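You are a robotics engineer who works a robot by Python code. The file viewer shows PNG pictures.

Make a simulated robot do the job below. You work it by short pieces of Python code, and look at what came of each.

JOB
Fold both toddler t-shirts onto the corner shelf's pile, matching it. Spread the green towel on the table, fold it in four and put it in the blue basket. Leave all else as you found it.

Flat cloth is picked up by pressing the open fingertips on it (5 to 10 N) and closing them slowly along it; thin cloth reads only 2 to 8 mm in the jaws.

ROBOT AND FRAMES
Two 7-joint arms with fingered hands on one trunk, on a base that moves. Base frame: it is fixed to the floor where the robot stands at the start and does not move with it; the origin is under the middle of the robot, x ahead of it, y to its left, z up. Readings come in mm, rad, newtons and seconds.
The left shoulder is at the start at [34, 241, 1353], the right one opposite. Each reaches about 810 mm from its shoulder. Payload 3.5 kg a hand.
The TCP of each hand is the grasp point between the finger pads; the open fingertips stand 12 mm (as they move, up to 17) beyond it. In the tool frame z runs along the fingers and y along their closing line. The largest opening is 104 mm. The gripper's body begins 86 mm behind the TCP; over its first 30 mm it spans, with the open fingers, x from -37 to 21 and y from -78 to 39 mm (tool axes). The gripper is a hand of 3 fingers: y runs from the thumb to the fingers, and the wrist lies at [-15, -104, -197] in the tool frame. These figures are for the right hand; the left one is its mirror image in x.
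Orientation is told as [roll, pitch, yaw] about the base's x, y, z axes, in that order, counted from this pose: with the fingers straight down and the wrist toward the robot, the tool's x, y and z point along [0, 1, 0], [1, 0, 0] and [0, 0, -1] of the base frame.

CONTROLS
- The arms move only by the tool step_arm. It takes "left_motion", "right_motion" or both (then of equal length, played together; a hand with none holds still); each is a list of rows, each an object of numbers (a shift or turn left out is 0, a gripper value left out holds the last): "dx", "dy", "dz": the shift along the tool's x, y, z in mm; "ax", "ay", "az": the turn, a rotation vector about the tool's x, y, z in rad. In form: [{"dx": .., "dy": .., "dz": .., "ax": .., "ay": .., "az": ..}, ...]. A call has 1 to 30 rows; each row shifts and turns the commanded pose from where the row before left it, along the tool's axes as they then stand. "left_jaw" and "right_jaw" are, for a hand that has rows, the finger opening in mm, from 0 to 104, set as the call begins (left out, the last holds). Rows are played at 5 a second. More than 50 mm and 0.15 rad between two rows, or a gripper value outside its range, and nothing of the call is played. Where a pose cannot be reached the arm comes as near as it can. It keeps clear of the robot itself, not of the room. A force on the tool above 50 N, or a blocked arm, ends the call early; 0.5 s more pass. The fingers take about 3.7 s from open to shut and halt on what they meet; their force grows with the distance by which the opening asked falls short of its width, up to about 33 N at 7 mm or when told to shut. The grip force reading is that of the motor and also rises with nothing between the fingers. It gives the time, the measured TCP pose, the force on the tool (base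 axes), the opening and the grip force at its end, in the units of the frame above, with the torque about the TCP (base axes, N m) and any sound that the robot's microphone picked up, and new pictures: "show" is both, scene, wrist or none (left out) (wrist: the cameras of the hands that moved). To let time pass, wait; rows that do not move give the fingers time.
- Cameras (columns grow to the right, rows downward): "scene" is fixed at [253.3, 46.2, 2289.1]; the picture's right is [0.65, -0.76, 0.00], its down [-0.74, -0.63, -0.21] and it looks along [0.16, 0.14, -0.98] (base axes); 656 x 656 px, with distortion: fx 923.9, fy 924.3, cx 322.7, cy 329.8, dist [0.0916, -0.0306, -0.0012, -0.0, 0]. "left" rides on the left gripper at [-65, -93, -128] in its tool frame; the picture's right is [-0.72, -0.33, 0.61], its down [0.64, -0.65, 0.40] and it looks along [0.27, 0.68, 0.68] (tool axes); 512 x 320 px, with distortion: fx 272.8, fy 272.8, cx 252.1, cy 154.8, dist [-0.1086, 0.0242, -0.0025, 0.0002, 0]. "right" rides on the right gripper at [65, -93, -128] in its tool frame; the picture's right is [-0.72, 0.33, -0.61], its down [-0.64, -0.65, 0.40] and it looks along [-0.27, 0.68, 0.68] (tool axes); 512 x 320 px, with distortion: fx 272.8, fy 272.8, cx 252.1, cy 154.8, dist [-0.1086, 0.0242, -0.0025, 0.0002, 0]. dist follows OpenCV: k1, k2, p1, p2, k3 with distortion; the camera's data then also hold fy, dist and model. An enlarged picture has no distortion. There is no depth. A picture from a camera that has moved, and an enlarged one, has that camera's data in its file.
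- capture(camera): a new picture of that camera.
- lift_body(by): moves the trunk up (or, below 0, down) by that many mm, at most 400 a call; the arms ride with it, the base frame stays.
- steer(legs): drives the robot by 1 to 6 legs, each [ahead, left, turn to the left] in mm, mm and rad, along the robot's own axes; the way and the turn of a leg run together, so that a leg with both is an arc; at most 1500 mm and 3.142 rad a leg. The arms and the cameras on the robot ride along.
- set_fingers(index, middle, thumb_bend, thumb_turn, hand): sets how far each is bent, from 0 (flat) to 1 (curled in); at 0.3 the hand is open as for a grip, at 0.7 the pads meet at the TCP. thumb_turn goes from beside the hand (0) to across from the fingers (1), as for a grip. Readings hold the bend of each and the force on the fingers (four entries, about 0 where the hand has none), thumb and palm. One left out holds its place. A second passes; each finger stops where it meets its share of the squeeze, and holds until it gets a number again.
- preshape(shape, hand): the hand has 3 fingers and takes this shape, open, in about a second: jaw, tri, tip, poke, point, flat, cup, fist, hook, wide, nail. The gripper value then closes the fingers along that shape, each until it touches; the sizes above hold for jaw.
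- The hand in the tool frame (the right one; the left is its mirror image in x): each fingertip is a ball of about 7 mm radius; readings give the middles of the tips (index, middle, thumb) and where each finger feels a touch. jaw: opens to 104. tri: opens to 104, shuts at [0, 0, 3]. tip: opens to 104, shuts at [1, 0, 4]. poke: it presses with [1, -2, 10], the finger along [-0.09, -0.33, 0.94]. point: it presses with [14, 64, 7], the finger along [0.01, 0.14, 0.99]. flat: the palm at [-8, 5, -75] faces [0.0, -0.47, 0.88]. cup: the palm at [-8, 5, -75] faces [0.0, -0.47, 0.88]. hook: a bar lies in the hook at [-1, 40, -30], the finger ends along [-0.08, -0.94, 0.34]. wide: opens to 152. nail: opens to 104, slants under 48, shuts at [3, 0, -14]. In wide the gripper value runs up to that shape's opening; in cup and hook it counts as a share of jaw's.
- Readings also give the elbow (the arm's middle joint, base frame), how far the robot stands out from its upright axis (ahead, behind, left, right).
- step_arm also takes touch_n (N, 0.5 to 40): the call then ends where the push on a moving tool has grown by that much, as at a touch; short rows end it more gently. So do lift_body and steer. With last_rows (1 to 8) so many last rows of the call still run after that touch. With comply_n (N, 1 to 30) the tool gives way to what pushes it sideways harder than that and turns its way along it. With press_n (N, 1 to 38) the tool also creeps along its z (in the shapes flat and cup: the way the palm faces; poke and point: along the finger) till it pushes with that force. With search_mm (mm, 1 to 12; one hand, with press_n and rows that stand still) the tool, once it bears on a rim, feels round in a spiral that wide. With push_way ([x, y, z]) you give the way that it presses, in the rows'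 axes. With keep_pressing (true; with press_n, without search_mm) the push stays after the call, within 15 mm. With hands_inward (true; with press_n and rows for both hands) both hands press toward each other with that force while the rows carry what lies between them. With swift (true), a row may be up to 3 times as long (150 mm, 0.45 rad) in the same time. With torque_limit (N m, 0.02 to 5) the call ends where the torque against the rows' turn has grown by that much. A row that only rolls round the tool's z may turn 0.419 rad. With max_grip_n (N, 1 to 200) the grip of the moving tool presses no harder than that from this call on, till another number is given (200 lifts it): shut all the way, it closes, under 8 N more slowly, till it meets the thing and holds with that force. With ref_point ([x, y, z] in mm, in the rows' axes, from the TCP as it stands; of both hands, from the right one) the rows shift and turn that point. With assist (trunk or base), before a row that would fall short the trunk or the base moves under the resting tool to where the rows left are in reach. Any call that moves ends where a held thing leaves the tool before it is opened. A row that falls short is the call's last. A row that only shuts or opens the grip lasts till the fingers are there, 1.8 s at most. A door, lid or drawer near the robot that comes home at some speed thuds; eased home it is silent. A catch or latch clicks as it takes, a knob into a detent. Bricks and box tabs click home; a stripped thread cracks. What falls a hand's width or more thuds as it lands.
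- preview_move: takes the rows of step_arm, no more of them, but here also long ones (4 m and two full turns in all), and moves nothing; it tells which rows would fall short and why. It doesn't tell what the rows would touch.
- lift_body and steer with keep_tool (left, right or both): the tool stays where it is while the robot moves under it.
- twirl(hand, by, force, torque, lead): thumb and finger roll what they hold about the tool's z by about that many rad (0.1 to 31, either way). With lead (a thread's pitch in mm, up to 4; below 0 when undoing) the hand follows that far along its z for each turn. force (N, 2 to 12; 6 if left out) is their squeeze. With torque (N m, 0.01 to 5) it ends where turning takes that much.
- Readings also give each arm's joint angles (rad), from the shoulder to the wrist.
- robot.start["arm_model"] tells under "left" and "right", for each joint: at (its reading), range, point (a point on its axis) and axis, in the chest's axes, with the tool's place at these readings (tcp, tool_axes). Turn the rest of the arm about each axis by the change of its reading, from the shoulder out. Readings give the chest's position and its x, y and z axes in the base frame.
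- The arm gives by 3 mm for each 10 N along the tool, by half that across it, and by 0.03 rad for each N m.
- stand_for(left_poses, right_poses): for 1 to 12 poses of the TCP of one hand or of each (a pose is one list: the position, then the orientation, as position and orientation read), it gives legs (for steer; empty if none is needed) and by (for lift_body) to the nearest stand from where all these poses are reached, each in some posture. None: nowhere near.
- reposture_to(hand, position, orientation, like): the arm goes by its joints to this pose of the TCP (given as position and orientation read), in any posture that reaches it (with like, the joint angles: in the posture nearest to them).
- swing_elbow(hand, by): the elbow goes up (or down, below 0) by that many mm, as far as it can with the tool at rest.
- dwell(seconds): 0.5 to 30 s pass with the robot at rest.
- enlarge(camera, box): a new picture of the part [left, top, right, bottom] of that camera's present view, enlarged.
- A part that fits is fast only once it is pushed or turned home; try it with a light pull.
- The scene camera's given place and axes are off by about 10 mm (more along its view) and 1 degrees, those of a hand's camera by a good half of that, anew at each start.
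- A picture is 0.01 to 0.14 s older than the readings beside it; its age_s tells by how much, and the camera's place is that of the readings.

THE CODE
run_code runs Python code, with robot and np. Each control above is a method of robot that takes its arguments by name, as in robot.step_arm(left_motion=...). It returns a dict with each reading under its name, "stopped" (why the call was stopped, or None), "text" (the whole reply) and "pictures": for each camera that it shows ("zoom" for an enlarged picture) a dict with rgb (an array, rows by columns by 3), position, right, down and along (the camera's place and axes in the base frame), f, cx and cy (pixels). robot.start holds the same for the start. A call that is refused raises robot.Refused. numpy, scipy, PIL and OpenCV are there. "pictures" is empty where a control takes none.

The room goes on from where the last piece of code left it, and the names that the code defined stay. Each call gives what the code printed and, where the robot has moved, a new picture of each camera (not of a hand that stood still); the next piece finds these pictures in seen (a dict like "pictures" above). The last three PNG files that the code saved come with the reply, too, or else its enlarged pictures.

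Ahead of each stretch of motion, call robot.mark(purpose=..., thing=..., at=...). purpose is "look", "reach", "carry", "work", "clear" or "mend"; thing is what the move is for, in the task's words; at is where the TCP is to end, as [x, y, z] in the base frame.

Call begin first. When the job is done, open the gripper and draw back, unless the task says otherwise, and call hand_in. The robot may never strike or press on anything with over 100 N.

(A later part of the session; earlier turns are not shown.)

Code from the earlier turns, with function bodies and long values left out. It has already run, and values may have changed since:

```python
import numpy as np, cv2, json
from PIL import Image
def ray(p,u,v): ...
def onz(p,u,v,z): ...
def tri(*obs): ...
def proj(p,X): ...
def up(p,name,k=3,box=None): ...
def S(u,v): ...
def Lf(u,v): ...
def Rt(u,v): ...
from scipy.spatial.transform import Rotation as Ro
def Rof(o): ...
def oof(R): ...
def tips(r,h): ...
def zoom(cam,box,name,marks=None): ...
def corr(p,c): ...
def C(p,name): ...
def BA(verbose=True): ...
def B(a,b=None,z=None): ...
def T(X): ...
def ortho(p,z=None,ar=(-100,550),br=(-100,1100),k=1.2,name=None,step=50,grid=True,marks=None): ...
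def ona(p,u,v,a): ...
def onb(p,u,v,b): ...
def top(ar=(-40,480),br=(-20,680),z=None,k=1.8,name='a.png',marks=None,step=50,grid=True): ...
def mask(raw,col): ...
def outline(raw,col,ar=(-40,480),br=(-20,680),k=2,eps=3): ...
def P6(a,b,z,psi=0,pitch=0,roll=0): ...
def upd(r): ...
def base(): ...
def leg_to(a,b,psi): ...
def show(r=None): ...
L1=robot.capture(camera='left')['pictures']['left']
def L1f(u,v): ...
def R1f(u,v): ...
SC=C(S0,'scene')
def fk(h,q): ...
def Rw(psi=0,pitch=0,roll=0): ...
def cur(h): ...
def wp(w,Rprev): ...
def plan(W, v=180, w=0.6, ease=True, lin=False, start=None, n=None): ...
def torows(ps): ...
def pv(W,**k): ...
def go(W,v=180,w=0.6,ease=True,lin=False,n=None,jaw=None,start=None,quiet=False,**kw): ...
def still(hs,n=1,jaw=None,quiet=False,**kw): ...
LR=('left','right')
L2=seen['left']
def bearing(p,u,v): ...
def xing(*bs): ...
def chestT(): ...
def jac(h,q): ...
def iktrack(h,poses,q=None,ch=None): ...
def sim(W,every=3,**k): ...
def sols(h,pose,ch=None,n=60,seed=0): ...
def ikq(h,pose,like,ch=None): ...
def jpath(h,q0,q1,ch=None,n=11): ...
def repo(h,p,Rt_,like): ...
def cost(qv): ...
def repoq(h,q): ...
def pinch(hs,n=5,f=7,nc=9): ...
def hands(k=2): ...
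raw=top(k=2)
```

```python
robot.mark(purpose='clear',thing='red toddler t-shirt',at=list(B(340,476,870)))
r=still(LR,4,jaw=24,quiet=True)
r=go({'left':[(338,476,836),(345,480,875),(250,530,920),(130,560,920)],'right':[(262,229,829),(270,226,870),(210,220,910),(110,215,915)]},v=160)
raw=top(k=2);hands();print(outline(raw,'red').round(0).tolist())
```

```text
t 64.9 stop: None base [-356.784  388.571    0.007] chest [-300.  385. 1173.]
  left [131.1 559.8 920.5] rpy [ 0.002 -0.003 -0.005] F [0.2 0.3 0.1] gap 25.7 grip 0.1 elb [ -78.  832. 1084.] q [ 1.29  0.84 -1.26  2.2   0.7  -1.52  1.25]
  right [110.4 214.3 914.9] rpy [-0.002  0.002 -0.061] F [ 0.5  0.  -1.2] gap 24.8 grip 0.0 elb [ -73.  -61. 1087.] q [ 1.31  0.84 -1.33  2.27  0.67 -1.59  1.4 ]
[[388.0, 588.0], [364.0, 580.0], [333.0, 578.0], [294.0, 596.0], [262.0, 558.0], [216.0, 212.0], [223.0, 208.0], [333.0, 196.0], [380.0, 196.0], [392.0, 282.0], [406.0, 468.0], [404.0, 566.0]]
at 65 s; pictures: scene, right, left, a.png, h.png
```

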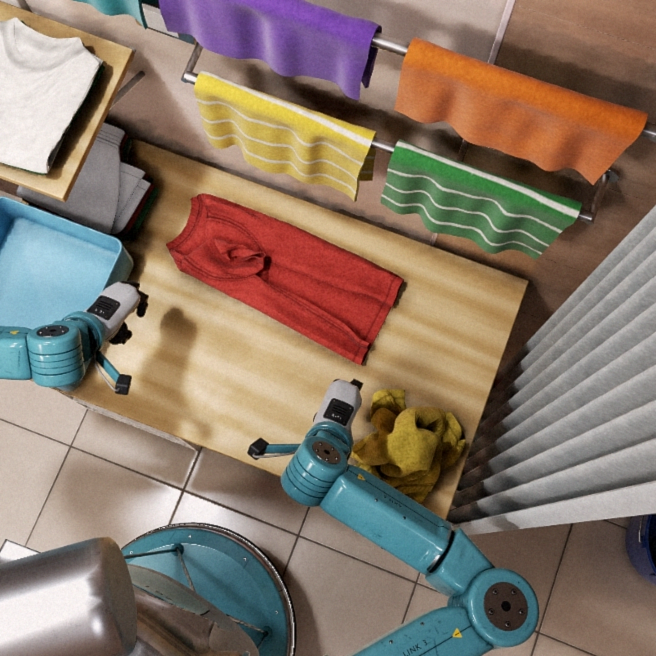

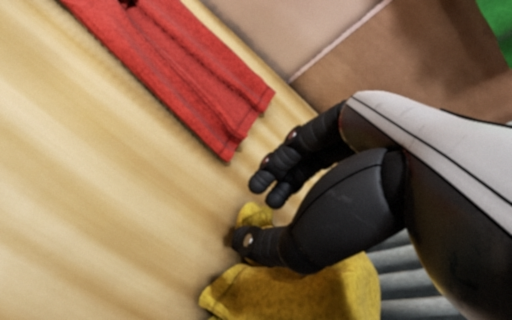

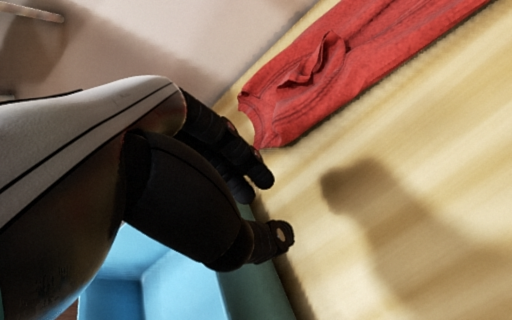

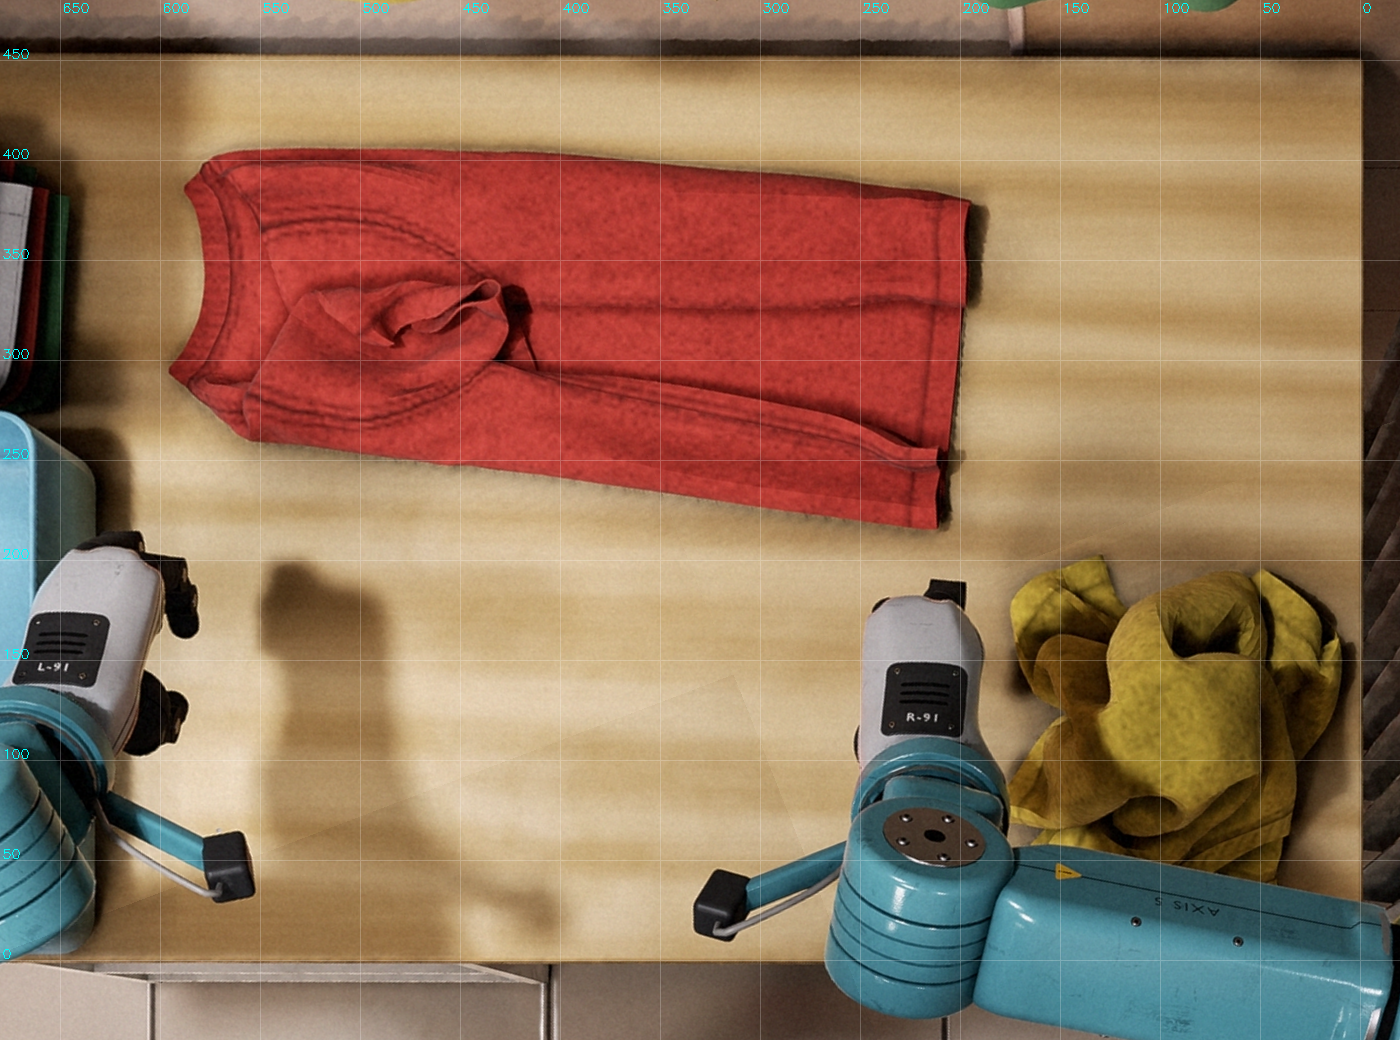

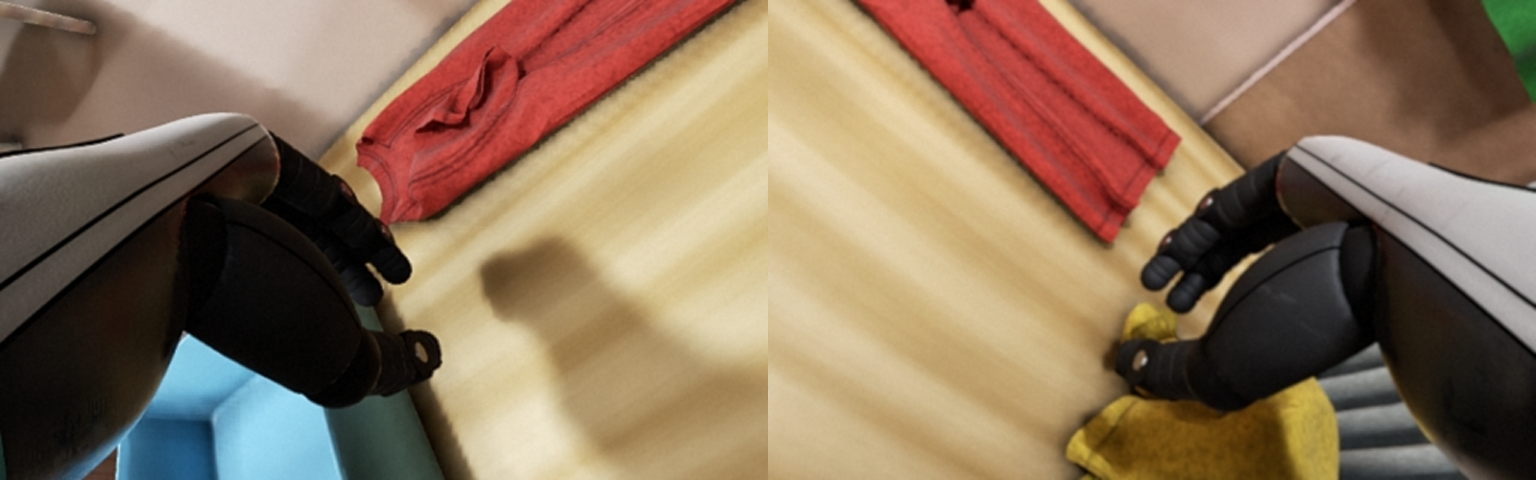

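```python
Za=zoom('left',[225,10,385,160],'a.png');Zb=zoom('scene',[170,195,290,315],'b.png')
im=ortho(C(L1,'left'),z=1170,ar=(180,480),br=(600,900),k=2.4);im2=ortho(SC,z=1170,ar=(180,480),br=(600,900),k=2.4)
Image.fromarray(np.hstack([im,im2])).save('c.png')
for u,v in [(119,73),(145,78),(215,22),(118,50),(228,0)]: print(ona(C(L2,'left'),u,v,240),T(onz(C(L2,'left'),u,v,1165)).round(0))
```

```text
[ 240.  812. 1183.] [ 318.  845. 1165.]
[ 240.  802. 1164.] [ 236.  801. 1165.]
[ 240.  724. 1151.] [ 202.  722. 1165.]
[ 240.  795. 1195.] [ 403.  853. 1165.]
[ 240.  704. 1156.] [ 213.  705. 1165.]
at 65 s; pictures: a.png, b.png, c.png
```

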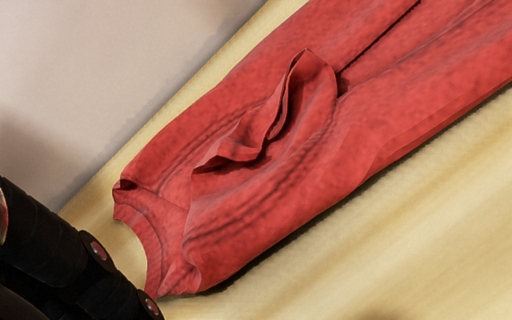

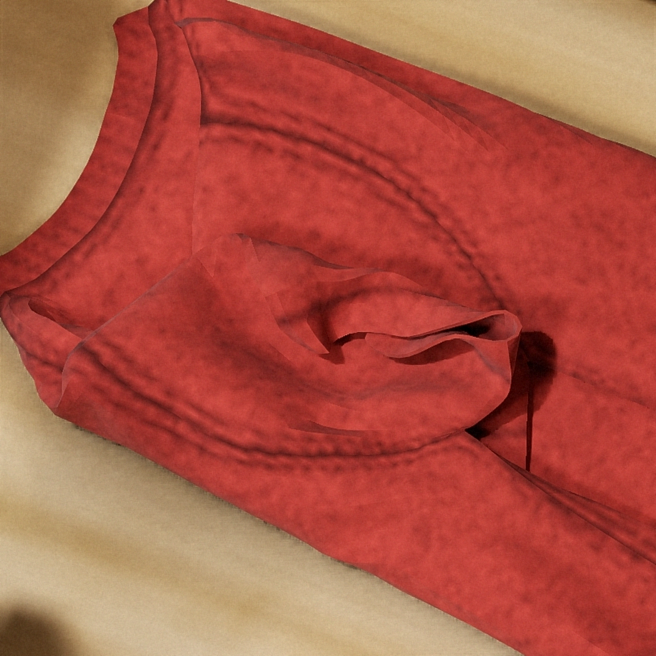

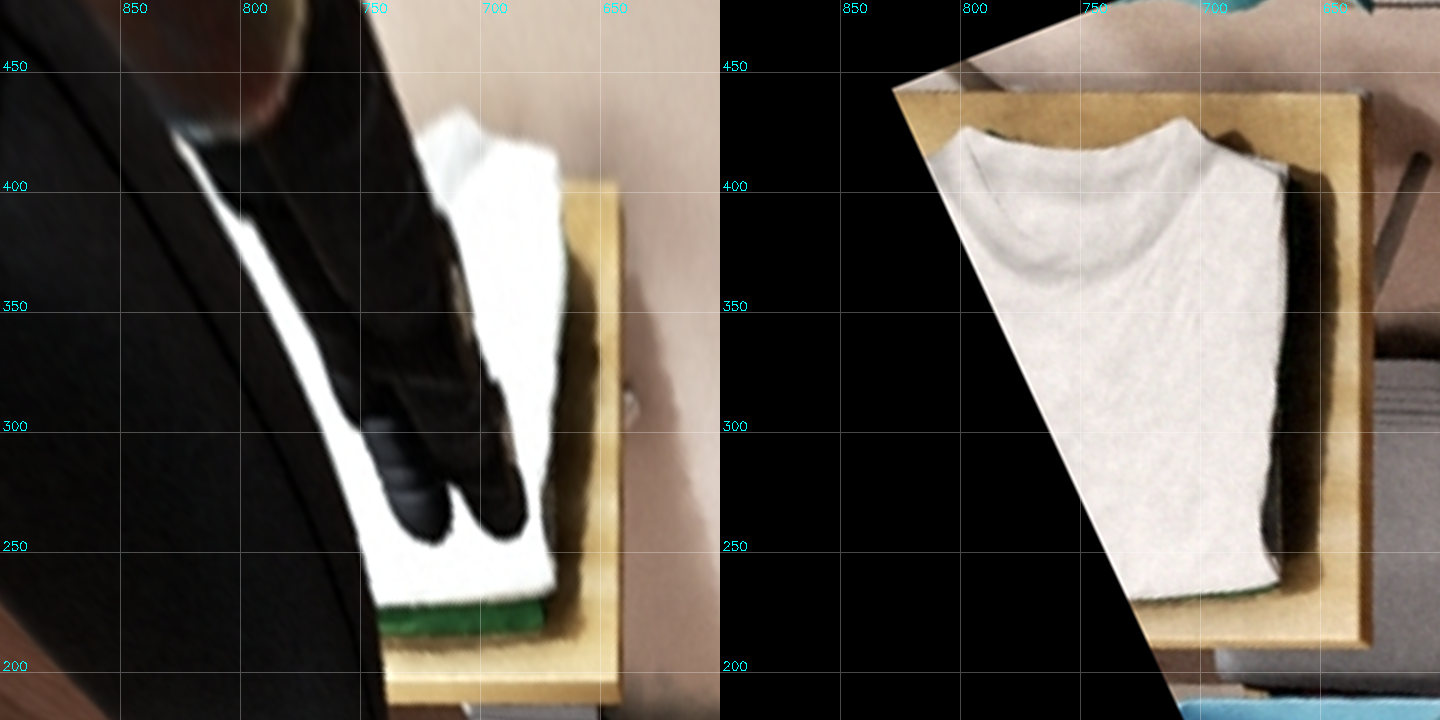

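```python
def tt(*o):
    P,e=tri(*[(C(p,n),u,v) for p,n,u,v in o]);return T(P).round(0),e
for n,a,b in [('open end',(517,318),(305,48)),('notch',(333,358),(255,160)),('top corner',(235,234),(193,172)),('armpit',(466,431),(337,98)),('shoulder',(58,415),(198,291)),('neck far',(117,20),(114,215))]:
    print(n,tt((Zb,'scene',*a),(Za,'left',*b)))
```

```text
open end (array([330., 425., 834.]), [0.9, 0.9])
notch (array([305., 482., 816.]), [4.2, 4.2])
top corner (array([327., 518., 827.]), [0.5, 0.5])
armpit (array([296., 431., 818.]), [0.9, 0.9])
shoulder (array([257., 554., 814.]), [3.9, 3.9])
neck far (array([386., 586., 803.]), [1.1, 1.1])
at 65 s; pictures: none, as the robot has not moved
```

```python
def chest_for(a,b,hd,lift):
    f=14+(-lift)*43/180;pt=.04+(-lift)*.115/180
    return np.array([a+f*np.cos(hd),b+f*np.sin(hd),1354.+lift]),Ro.from_euler('xyz',[0,pt,hd]).as_matrix()
QN=np.array([1.0,0.55,-1.0,1.6,0.4,-1.2,1.0])
def reach(h,p,Rt_,ch):
    c,Rc=ch;sg=1 if h=='left' else -1
    sh=c+Rc@np.array([20,240.5*sg,0]);w=np.array(p)+Rt_@np.array([15*sg,-104,-197])
    return np.linalg.norm(w-sh)
def best(PL,PR,lifts=(-180,-280),A=(-290,),top=5):
    o=[]
    for lf in lifts:
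      for a in A:
        for b in range(250,800,20):
          for hd in np.arange(-.9,.91,.1):
            ch=chest_for(a,b,hd,lf)
            d=[reach('left',p[:3],Rw(*p[3:]),ch) for p in PL]+[reach('right',p[:3],Rw(*p[3:]),ch) for p in PR]
            o.append((round(max(d)),a,b,round(hd,1),lf,np.round(d)))
    o.sort(key=lambda x:x[0])
    for lf in lifts:
        for x in [y for y in o if y[4]==lf][:2]: print(x)
print('Y no drag');best([(355,222,812,-1.67),(388,560,820,-1.2)],[(246,232,812,1.47),(280,570,820,-.3)])
print('Y drag');best([(355,222,812,-1.67),(345,130,820,-1.2),(378,470,820,-1.67)],[(246,232,812,1.47),(270,480,820,-.4)])
print('X');best([(380,555,812,-1.0),(350,225,820,-1.67)],[(283,555,812,1.47),(250,235,820,-.4)])
```

```text
Y no drag
(627, -290, 510, np.float64(-0.5), -180, array([627., 497., 625., 627.]))
(631, -290, 470, np.float64(-0.4), -180, array([629., 514., 593., 631.]))
(598, -290, 530, np.float64(-0.5), -280, array([598., 455., 589., 588.]))
(599, -290, 510, np.float64(-0.5), -280, array([586., 454., 584., 599.]))
Y drag
(612, -290, 430, np.float64(-0.4), -180, array([609., 612., 553., 588., 602.]))
(614, -290, 390, np.float64(-0.3), -180, array([614., 612., 571., 562., 607.]))
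(573, -290, 430, np.float64(-0.4), -280, array([567., 573., 511., 547., 572.]))
(576, -290, 390, np.float64(-0.3), -280, array([572., 573., 529., 519., 576.]))
X
(643, -290, 410, np.float64(-0.2), -180, array([529., 640., 643., 451.]))
(646, -290, 470, np.float64(-0.3), -180, array([509., 646., 641., 465.]))
(607, -290, 410, np.float64(-0.2), -280, array([485., 601., 607., 406.]))
(607, -290, 470, np.float64(-0.3), -280, array([464., 607., 605., 420.]))
at 65 s; pictures: none, as the robot has not moved
```

```python
def sim(W,every=3,ch=None,start=None,q=None,**k):
    pl=plan(W,start=start,**k);res={}
    for h,ps in pl.items():
        o=iktrack(h,ps,None if q is None else q[h],ch);print(h);res[h]=o
        for i in list(range(0,len(o)-1,every))+[len(o)-1]: print('  ',i,ps[i][0].round(0),'elb',o[i][1].round(0),'q',o[i][0].round(2),'err',round(o[i][2]),round(o[i][3],2))
    return res
def rot2(t): return np.array([[np.cos(t),-np.sin(t)],[np.sin(t),np.cos(t)]])
c0=np.array([316.,395]);c1=np.array([208.,415]);pL=np.array([335.,548]);pR=np.array([298.,236]);ROT=1.4
def slide(u):
    th=ROT*u**1.3;cc=c0+(c1-c0)*min(1,u*1.9) if False else c0+(c1-c0)*(1-(1-u)**2.5)
    return cc+rot2(th)@(pL-c0),cc+rot2(th)@(pR-c0),th,cc
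for u in np.linspace(0,1,9):
    a,b,th,cc=slide(u);print(round(u,2),a.round(0),b.round(0),round(th,2),[(cc+rot2(th)@(np.array(x)-c0)).round(0) for x in [(380,196),(216,212),(404,570),(262,558),(294,596)]])
ch3=(chestT()[0]+[37,37,0],chestT()[1])
st={h:(cur(h)[0]+[37,37,0],cur(h)[1]) for h in LR}
W={'left':[(280,550,850,-.4),(*pL,815,-.55)]+[(*slide(u)[0],815,-.55+slide(u)[2]) for u in np.linspace(0,1,9)[1:]],
   'right':[(260,240,850,-.8),(*pR,815,-1.0)]+[(*slide(u)[1],815,-1.0+slide(u)[2]) for u in np.linspace(0,1,9)[1:]]}
o=sim(W,ch=ch3,start=st,every=2)
```

```text
0.0 [335. 548.] [298. 236.] 0.0 [array([380., 196.]), array([216., 212.]), array([404., 570.]), array([262., 558.]), array([294., 596.])]
0.12 [290. 555.] [282. 241.] 0.09 [array([368., 209.]), array([203., 209.]), array([357., 583.]), array([216., 558.]), array([245., 599.])]
0.25 [244. 559.] [279. 246.] 0.23 [array([368., 226.]), array([205., 204.]), array([306., 596.]), array([171., 552.]), array([193., 596.])]
0.38 [201. 558.] [285. 255.] 0.39 [array([376., 249.]), array([219., 202.]), array([256., 604.]), array([129., 539.]), array([144., 586.])]
0.5 [161. 551.] [298. 268.] 0.57 [array([388., 278.]), array([241., 203.]), array([207., 606.]), array([ 94., 520.]), array([100., 569.])]
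0.62 [126. 537.] [314. 286.] 0.76 [array([401., 313.]), array([271., 212.]), array([161., 601.]), array([ 66., 494.]), array([ 63., 544.])]
0.75 [ 97. 517.] [332. 309.] 0.96 [array([411., 353.]), array([305., 228.]), array([118., 587.]), array([ 47., 463.]), array([ 34., 511.])]
0.88 [ 75. 491.] [349. 337.] 1.18 [array([417., 398.]), array([339., 252.]), array([ 81., 563.]), array([ 37., 428.]), array([ 15., 472.])]
1.0 [ 60. 460.] [362. 370.] 1.4 [array([415., 444.]), array([371., 285.]), array([ 51., 531.]), array([ 38., 389.]), array([  6., 427.])]
left
   0 [168. 597. 920.] elb [ -41.  870. 1084.] q [ 1.29  0.84 -1.26  2.2   0.7  -1.52  1.25] err 0 0.0
   2 [185. 580. 910.] elb [ -32.  859. 1080.] q [ 1.29  0.79 -1.28  2.11  0.71 -1.43  1.15] err 0 0.0
   4 [218. 563. 889.] elb [ -21.  842. 1073.] q [ 1.29  0.72 -1.31  1.93  0.73 -1.27  0.98] err 0 0.0
   6 [260. 552. 863.] elb [  -8.  821. 1067.] q [ 1.29  0.64 -1.33  1.68  0.8  -1.08  0.76] err 0 0.0
   8 [319. 548. 825.] elb [  13.  778. 1062.] q [ 1.31  0.48 -1.36  1.25  1.01 -0.84  0.35] err 0 0.0
   10 [293. 554. 815.] elb [   1.  800. 1057.] q [ 1.28  0.56 -1.39  1.41  0.92 -0.85  0.5 ] err 0 0.0
   12 [225. 558. 815.] elb [ -26.  831. 1045.] q [ 1.19  0.68 -1.39  1.79  0.61 -1.09  0.98] err 0 0.0
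   14 [168. 552. 815.] elb [ -37.  830. 1026.] q [ 1.1   0.68 -1.39  2.02  0.42 -1.39  1.33] err 0 0.0
   16 [125. 537. 815.] elb [ -36.  804. 1002.] q [ 1.03  0.58 -1.4   2.12  0.31 -1.71  1.59] err 0 0.0
   18 [ 93. 514. 815.] elb [-33. 759. 976.] q [ 0.97  0.42 -1.4   2.11  0.25 -1.99  1.81] err 0 0.0
   20 [ 71. 485. 815.] elb [  37.  700. 1065.] q [ 1.4   0.21 -1.83  2.02  0.76 -1.96  2.51] err 0 0.0
   22 [ 60. 460. 815.] elb [  43.  657. 1075.] q [ 1.44  0.07 -1.86  1.9   0.94 -1.98  2.72] err 0 0.0
right
   0 [147. 251. 915.] elb [ -36.  -24. 1086.] q [ 1.31  0.84 -1.33  2.27  0.68 -1.59  1.4 ] err 0 0.0
   2 [172. 249. 906.] elb [ -22.   -5. 1079.] q [ 1.31  0.76 -1.33  2.15  0.64 -1.67  1.51] err 0 0.0
   4 [206. 245. 887.] elb [  -5.   23. 1067.] q [ 1.29  0.64 -1.33  1.95  0.59 -1.74  1.63] err 0 0.0
   6 [243. 242. 862.] elb [   9.   58. 1056.] q [ 1.28  0.52 -1.33  1.69  0.55 -1.76  1.74] err 0 0.0
   8 [288. 237. 825.] elb [  23.  106. 1046.] q [ 1.27  0.35 -1.33  1.31  0.51 -1.7   1.81] err 0 0.0
   10 [283. 240. 815.] elb [  21.  106. 1041.] q [ 1.25  0.35 -1.34  1.31  0.5  -1.69  1.83] err 0 0.0
   12 [281. 250. 815.] elb [  16.   89. 1042.] q [ 1.25  0.4  -1.37  1.42  0.5  -1.59  1.7 ] err 0 0.0
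   14 [295. 265. 815.] elb [  17.   85. 1048.] q [ 1.27  0.42 -1.4   1.41  0.52 -1.42  1.52] err 0 0.0
   16 [314. 286. 815.] elb [  22.   92. 1053.] q [ 1.3   0.4  -1.41  1.33  0.57 -1.24  1.3 ] err 0 0.0
   18 [334. 313. 815.] elb [  30.  108. 1059.] q [ 1.32  0.34 -1.43  1.2   0.66 -1.05  1.05] err 0 0.0
   20 [352. 344. 815.] elb [  38.  136. 1064.] q [ 1.35  0.25 -1.43  1.01  0.83 -0.89  0.72] err 0 0.0
   22 [362. 370. 815.] elb [  42.  165. 1068.] q [ 1.37  0.15 -1.42  0.83  1.01 -0.79  0.4 ] err 0 0.0
at 65 s; pictures: none, as the robot has not moved
```

```python
robot.mark(purpose='reach',thing='red toddler t-shirt, both ends of the strip',at=list(B(298,236,815)))
r=upd(robot.steer(legs=[leg_to(-322,422,0)]))
r=go({'left':[(250,556,852,-.5),(320,549,838,-.68),(*pL,824,-.7)],'right':[(230,243,862,-.65),(287,237,836,-.95),(*pR,822,-1.0)]},v=170,jaw=36)
r=still(LR,5,press_n=4.5)
robot.mark(purpose='work',thing='red toddler t-shirt: slide it round on the table, collar toward the robot',at=list(B(362,370,813)))
def slideW(us):
    zl,zr=cur('left')[0][2],cur('right')[0][2]
    return {'left':[(*slide(u)[0],zl,-.7+slide(u)[2]*1.3/1.4) for u in us],'right':[(*slide(u)[1],zr,-1.0+slide(u)[2]) for u in us]}
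r=go(slideW([.06,.125]),v=70,press_n=4.5)
raw=top(k=2)
```

```text
t 68.7 stop: None base [-321.053  421.818   -0.004] chest [-266.  419. 1174.]
  left [334.6 548.  823.9] rpy [-0.004  0.002 -0.705] F [-1.   0.5 -0.2] gap 36.2 grip 0.1 elb [  21.  757. 1064.] q [ 1.32  0.42 -1.31  1.03  1.31 -0.82 -0.17]
  right [297.8 235.7 821.7] rpy [-0.003  0.003 -1.   ] F [ 0.4  0.4 -0.3] gap 35.2 grip 0.2 elb [  25.  127. 1047.] q [ 1.27  0.26 -1.3   1.15  0.49 -1.69  1.82]
t 70.2 stop: None base [-321.053  421.818   -0.004] chest [-266.  418. 1174.]
  left [334.9 547.9 815.6] rpy [-0.002  0.    -0.703] F [-0.8  1.3  1.7] gap 36.2 grip 0.1 elb [  20.  754. 1060.] q [ 1.3   0.41 -1.31  1.01  1.31 -0.8  -0.18]
  right [297.8 236.  813. ] rpy [-0.002  0.002 -0.998] F [0.7 0.1 0.7] gap 35.3 grip 0.0 elb [  23.  128. 1043.] q [ 1.26  0.25 -1.31  1.13  0.48 -1.67  1.82]
t 71.8 stop: None base [-321.053  421.818   -0.004] chest [-266.  418. 1174.]
  left [290.5 554.  814.6] rpy [ 0.002 -0.01  -0.614] F [2.7 1.1 3.6] gap 36.8 grip 0.0 elb [  -4.  799. 1053.] q [ 1.25  0.58 -1.34  1.37  1.06 -0.81  0.22]
  right [283.  240.3 812.4] rpy [ 0.002 -0.005 -0.907] F [ 2.4 -0.8  4.6] gap 37.7 grip 0.0 elb [  17.  110. 1037.] q [ 1.23  0.32 -1.32  1.28  0.47 -1.68  1.8 ]
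at 72 s; pictures: scene, right, left, a.png
```

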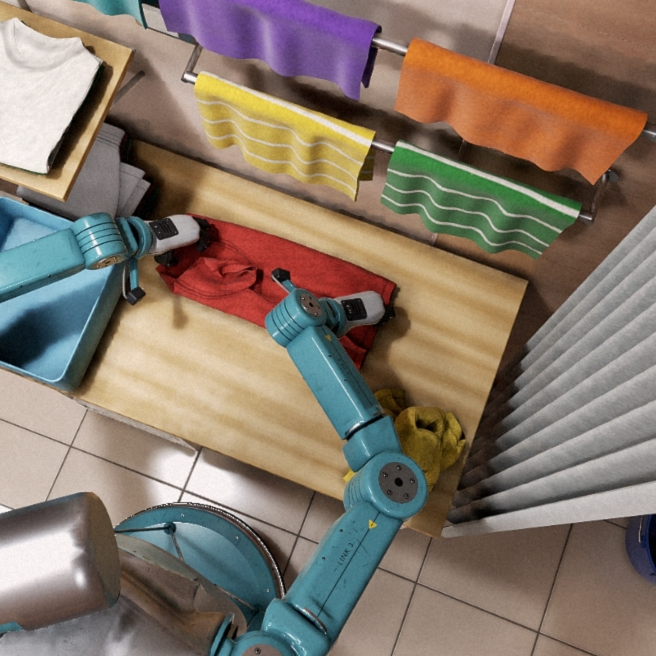

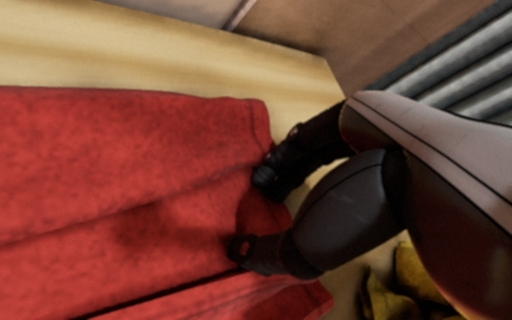

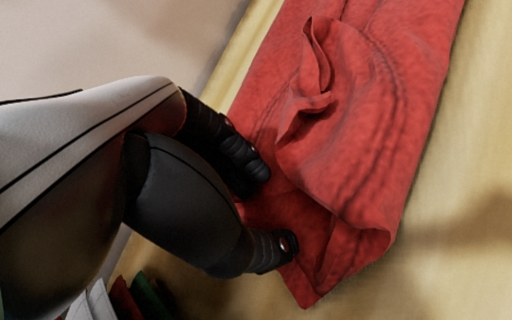

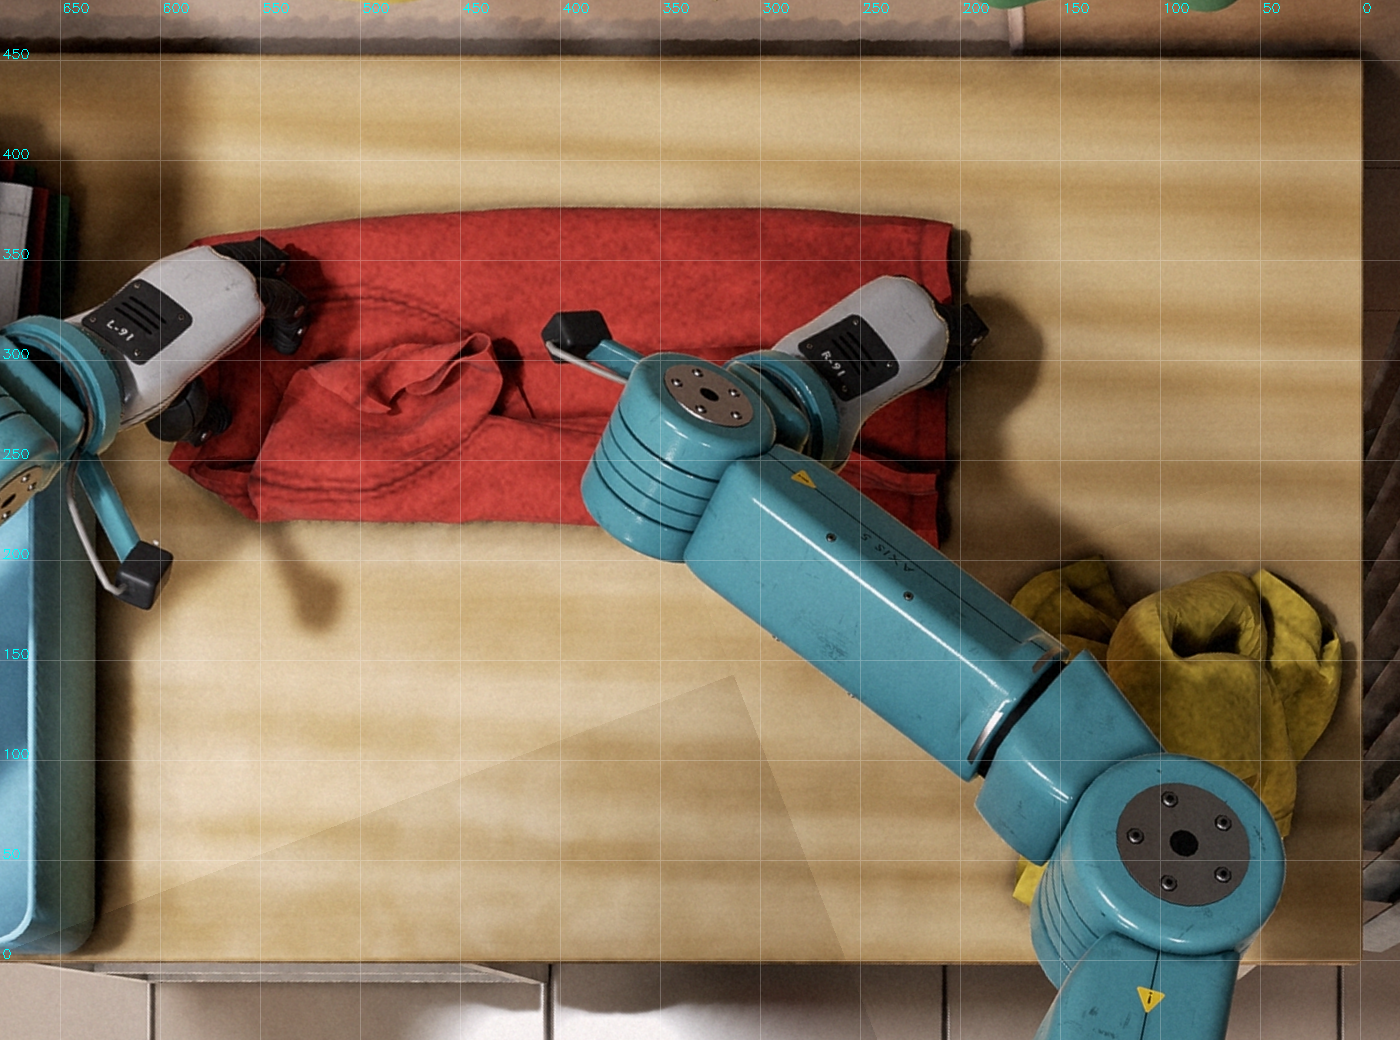

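```python
r=go(slideW(np.linspace(.2,1,9)),v=85,press_n=4.5)
raw=top(k=2)
```

```text
t 76.5 stop: None base [-321.053  421.818   -0.004] chest [-267.  419. 1174.]
  left [ 60.3 459.8 814.9] rpy [ 0.005 -0.007  0.604] F [1.6 2.4 4.3] gap 29.6 grip 1.1 elb [  25.  683. 1036.] q [ 1.28  0.18 -1.75  2.    0.64 -2.04  2.38]
  right [360.8 370.2 812.4] rpy [0.    0.    0.395] F [-0.8 -1.8  3.1] gap 24.6 grip 1.1 elb [  35.  173. 1062.] q [ 1.34  0.1  -1.33  0.77  0.96 -0.8   0.34]
at 77 s; pictures: scene, right, left, a.png
```

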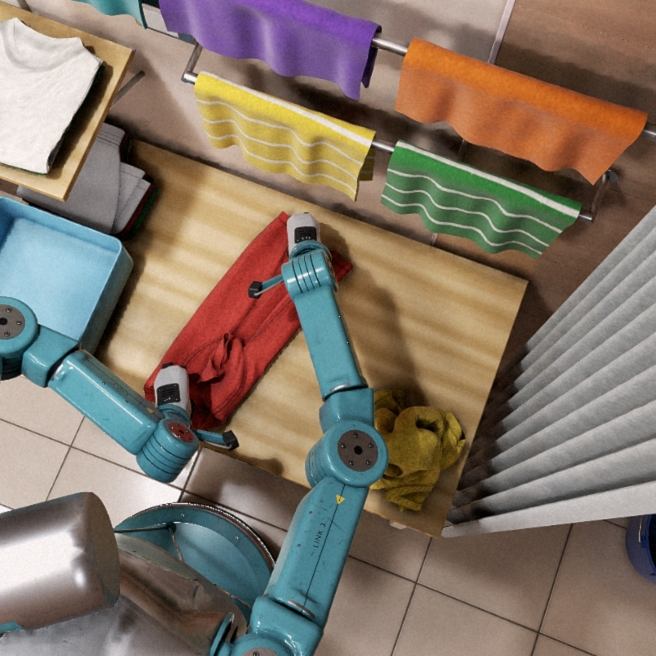

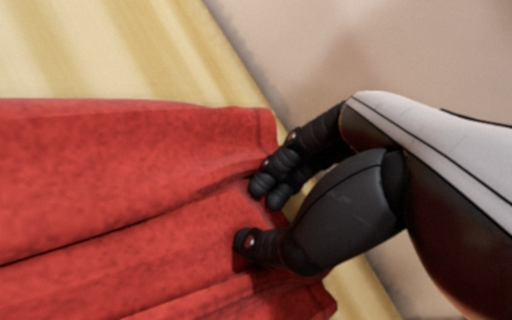

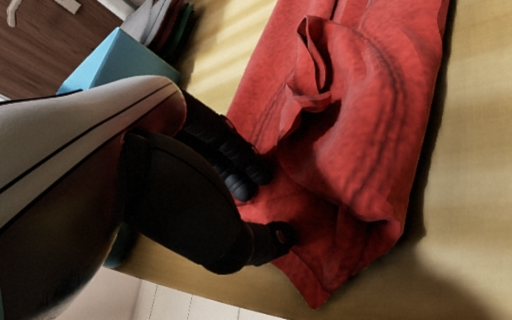

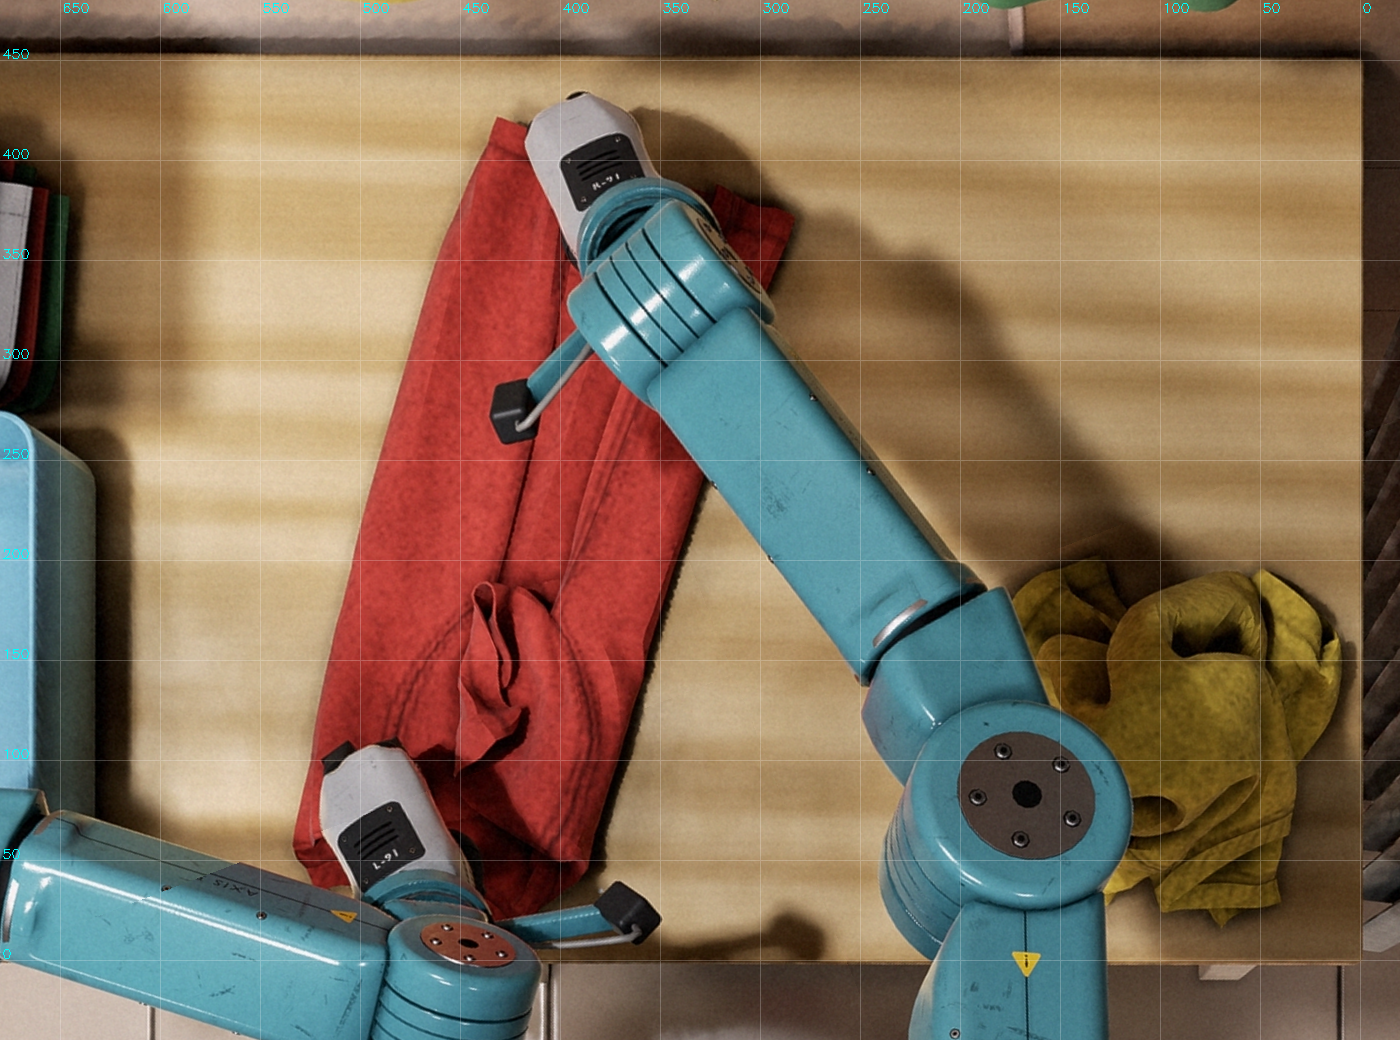

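```python
robot.mark(purpose='reach',thing='red toddler t-shirt, hem corners',at=list(B(353,310,815)))
W={'left':[(62,462,850,.55),(200,480,885,-.1),(340,440,866,-.65),(387,420,845,-.73)],'right':[(361,369,835,.39),(356,335,850,.25),(352,312,850,.12),(352,310,845,.11)]}
o=sim(W,every=3);pv(W)
```

```text
left
   0 [ 60. 460. 815.] elb [  25.  684. 1037.] q [ 1.28  0.18 -1.75  2.    0.64 -2.04  2.38] err 0 0.0
   3 [ 80. 467. 866.] elb [  44.  712. 1100.] q [ 1.51  0.27 -1.77  2.14  0.75 -1.89  2.23] err 0 0.0
   6 [166. 479. 884.] elb [  37.  763. 1139.] q [ 1.63  0.45 -1.78  2.    0.74 -1.45  1.72] err 0 0.0
   9 [253. 471. 882.] elb [  38.  761. 1147.] q [ 1.66  0.44 -1.79  1.64  0.89 -0.99  1.16] err 0 0.0
   12 [343. 439. 865.] elb [  53.  681. 1125.] q [ 1.59  0.17 -1.73  0.92  1.48 -0.7   0.16] err 0 0.0
   14 [387. 420. 845.] elb [  43.  595. 1104.] q [ 1.5  -0.11 -1.6   0.32  1.75 -0.72 -0.41] err 14 0.03
right
   0 [361. 370. 812.] elb [  35.  173. 1062.] q [ 1.34  0.1  -1.33  0.77  0.96 -0.8   0.34] err 0 0.0
   3 [360. 363. 842.] elb [  38.  156. 1073.] q [ 1.37  0.16 -1.33  0.89  0.92 -0.89  0.45] err 0 0.0
   6 [357. 342. 849.] elb [  36.  134. 1074.] q [ 1.37  0.23 -1.33  1.    0.87 -0.94  0.57] err 0 0.0
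   9 [354. 324. 850.] elb [  33.  120. 1072.] q [ 1.37  0.28 -1.33  1.07  0.82 -0.98  0.68] err 0 0.0
   12 [352. 312. 850.] elb [  31.  112. 1071.] q [ 1.36  0.31 -1.33  1.11  0.77 -1.02  0.78] err 0 0.0
   14 [352. 310. 845.] elb [  30.  112. 1069.] q [ 1.35  0.31 -1.34  1.1   0.76 -1.02  0.79] err 0 0.0
14 rows: left hand would fall short: row 14 (row 14: the arm is stretched; short by 19.0 mm and 0.017 rad; the last pose is in reach with the trunk moved by -150.0 mm; with assist the robot looks for a place from which the rows are in reach)
left fingertips at the last pose, as now bent (base frame): [[623.0, 445.0, 836.0], [628.0, 461.0, 836.0], [585.0, 467.0, 838.0]]
right fingertips at the last pose, as now bent (base frame): [[619.0, 357.0, 839.0], [627.0, 342.0, 839.0], [588.0, 334.0, 840.0]]
at 77 s; pictures: scene
```

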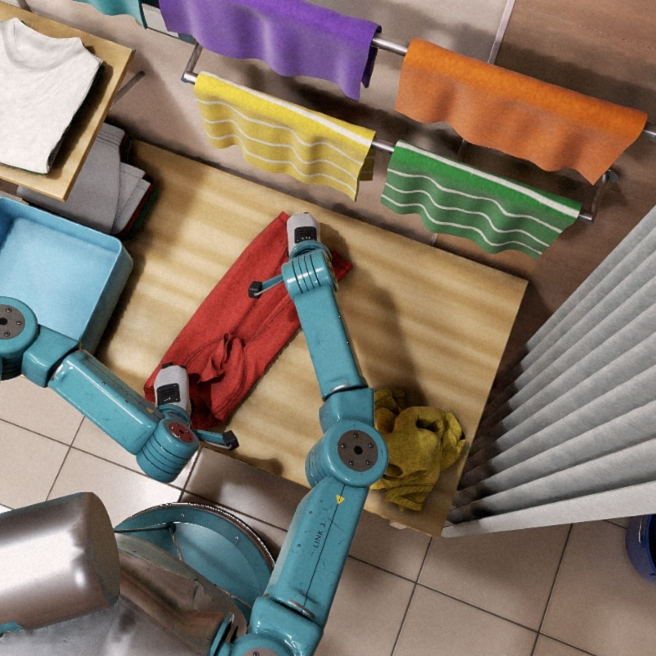

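```python
r=go({'left':[(62,462,850,.55),(200,485,885,-.1)],'right':[(361,369,838,.39),(352,312,850,.15)]},v=170,jaw=30,quiet=True)
r=upd(robot.steer(legs=[leg_to(-312,425,-.22)],keep_tool='both'));show()
W={'left':[(340,442,866,-.6),(387,420,840,-.68)],'right':[(352,311,846,.16),(352,310,840,.16)]}
o=sim(W,every=3);p=pv(W)
if 'every row' in p['text']:
    r=go(W,v=150)
raw=top(k=2);hands()
```

```text
t 81.5 stop: None base [-310.833  422.304   -0.22 ] chest [-258.  409. 1173.]
  left [200.8 485.  881.1] rpy [-0.005  0.005 -0.099] F [0.2 0.6 0. ] gap 27.0 grip 0.0 elb [  82.  780. 1155.] q [ 1.7   0.79 -1.88  2.15  0.71 -1.33  1.68]
  right [352.3 312.7 848. ] rpy [0.002 0.005 0.156] F [ 0.3  0.1 -0.7] gap 31.0 grip 0.1 elb [  -1.  168. 1080.] q [ 1.4  -0.11 -1.29  0.65  0.86 -0.9   0.46]
left
   0 [201. 485. 881.] elb [  82.  780. 1155.] q [ 1.7   0.79 -1.88  2.15  0.71 -1.33  1.68] err 0 0.0
   3 [284. 462. 876.] elb [  91.  761. 1160.] q [ 1.73  0.72 -1.89  1.78  0.88 -0.92  1.2 ] err 0 0.0
   6 [373. 427. 850.] elb [ 112.  687. 1140.] q [ 1.65  0.47 -1.9   1.14  1.42 -0.6   0.39] err 0 0.0
   7 [387. 420. 840.] elb [ 112.  668. 1127.] q [ 1.61  0.4  -1.86  0.99  1.53 -0.59  0.22] err 0 0.0
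right
   0 [352. 313. 848.] elb [  -1.  168. 1080.] q [ 1.39 -0.11 -1.29  0.65  0.86 -0.9   0.46] err 0 0.0
   3 [352. 312. 847.] elb [  -1.  166. 1079.] q [ 1.39 -0.1  -1.3   0.66  0.85 -0.9   0.47] err 0 0.0
   6 [352. 310. 842.] elb [  -2.  166. 1077.] q [ 1.38 -0.1  -1.3   0.66  0.85 -0.88  0.46] err 0 0.0
   7 [352. 310. 840.] elb [  -2.  167. 1076.] q [ 1.38 -0.1  -1.3   0.65  0.85 -0.88  0.46] err 0 0.0
7 rows: every row is in reach
left fingertips at the last pose, as now bent (base frame): [[622.0, 446.0, 836.0], [628.0, 462.0, 836.0], [582.0, 467.0, 837.0]]
right fingertips at the last pose, as now bent (base frame): [[623.0, 360.0, 837.0], [631.0, 345.0, 836.0], [587.0, 334.0, 837.0]]
t 83.4 stop: stopped in row 8 (left hand): the arm was blocked; the commanded pose is now the measured one base [-310.738  422.271   -0.22 ] chest [-258.  409. 1173.]
  left [342.9 438.8 863.5] rpy [-0.005  0.007 -0.595] F [-0.   1.5  0.6] gap 27.1 grip 0.0 elb [ 105.  720. 1152.] q [ 1.7   0.58 -1.89  1.39  1.21 -0.68  0.67]
  right [351.8 310.2 845.4] rpy [0.002 0.005 0.154] F [ 0.   0.1 -0.5] gap 31.0 grip 0.0 elb [   2.  163. 1087.] q [ 1.43 -0.09 -1.42  0.66  0.96 -0.86  0.5 ]
at 83 s; pictures: scene, right, left, a.png, h.png
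```

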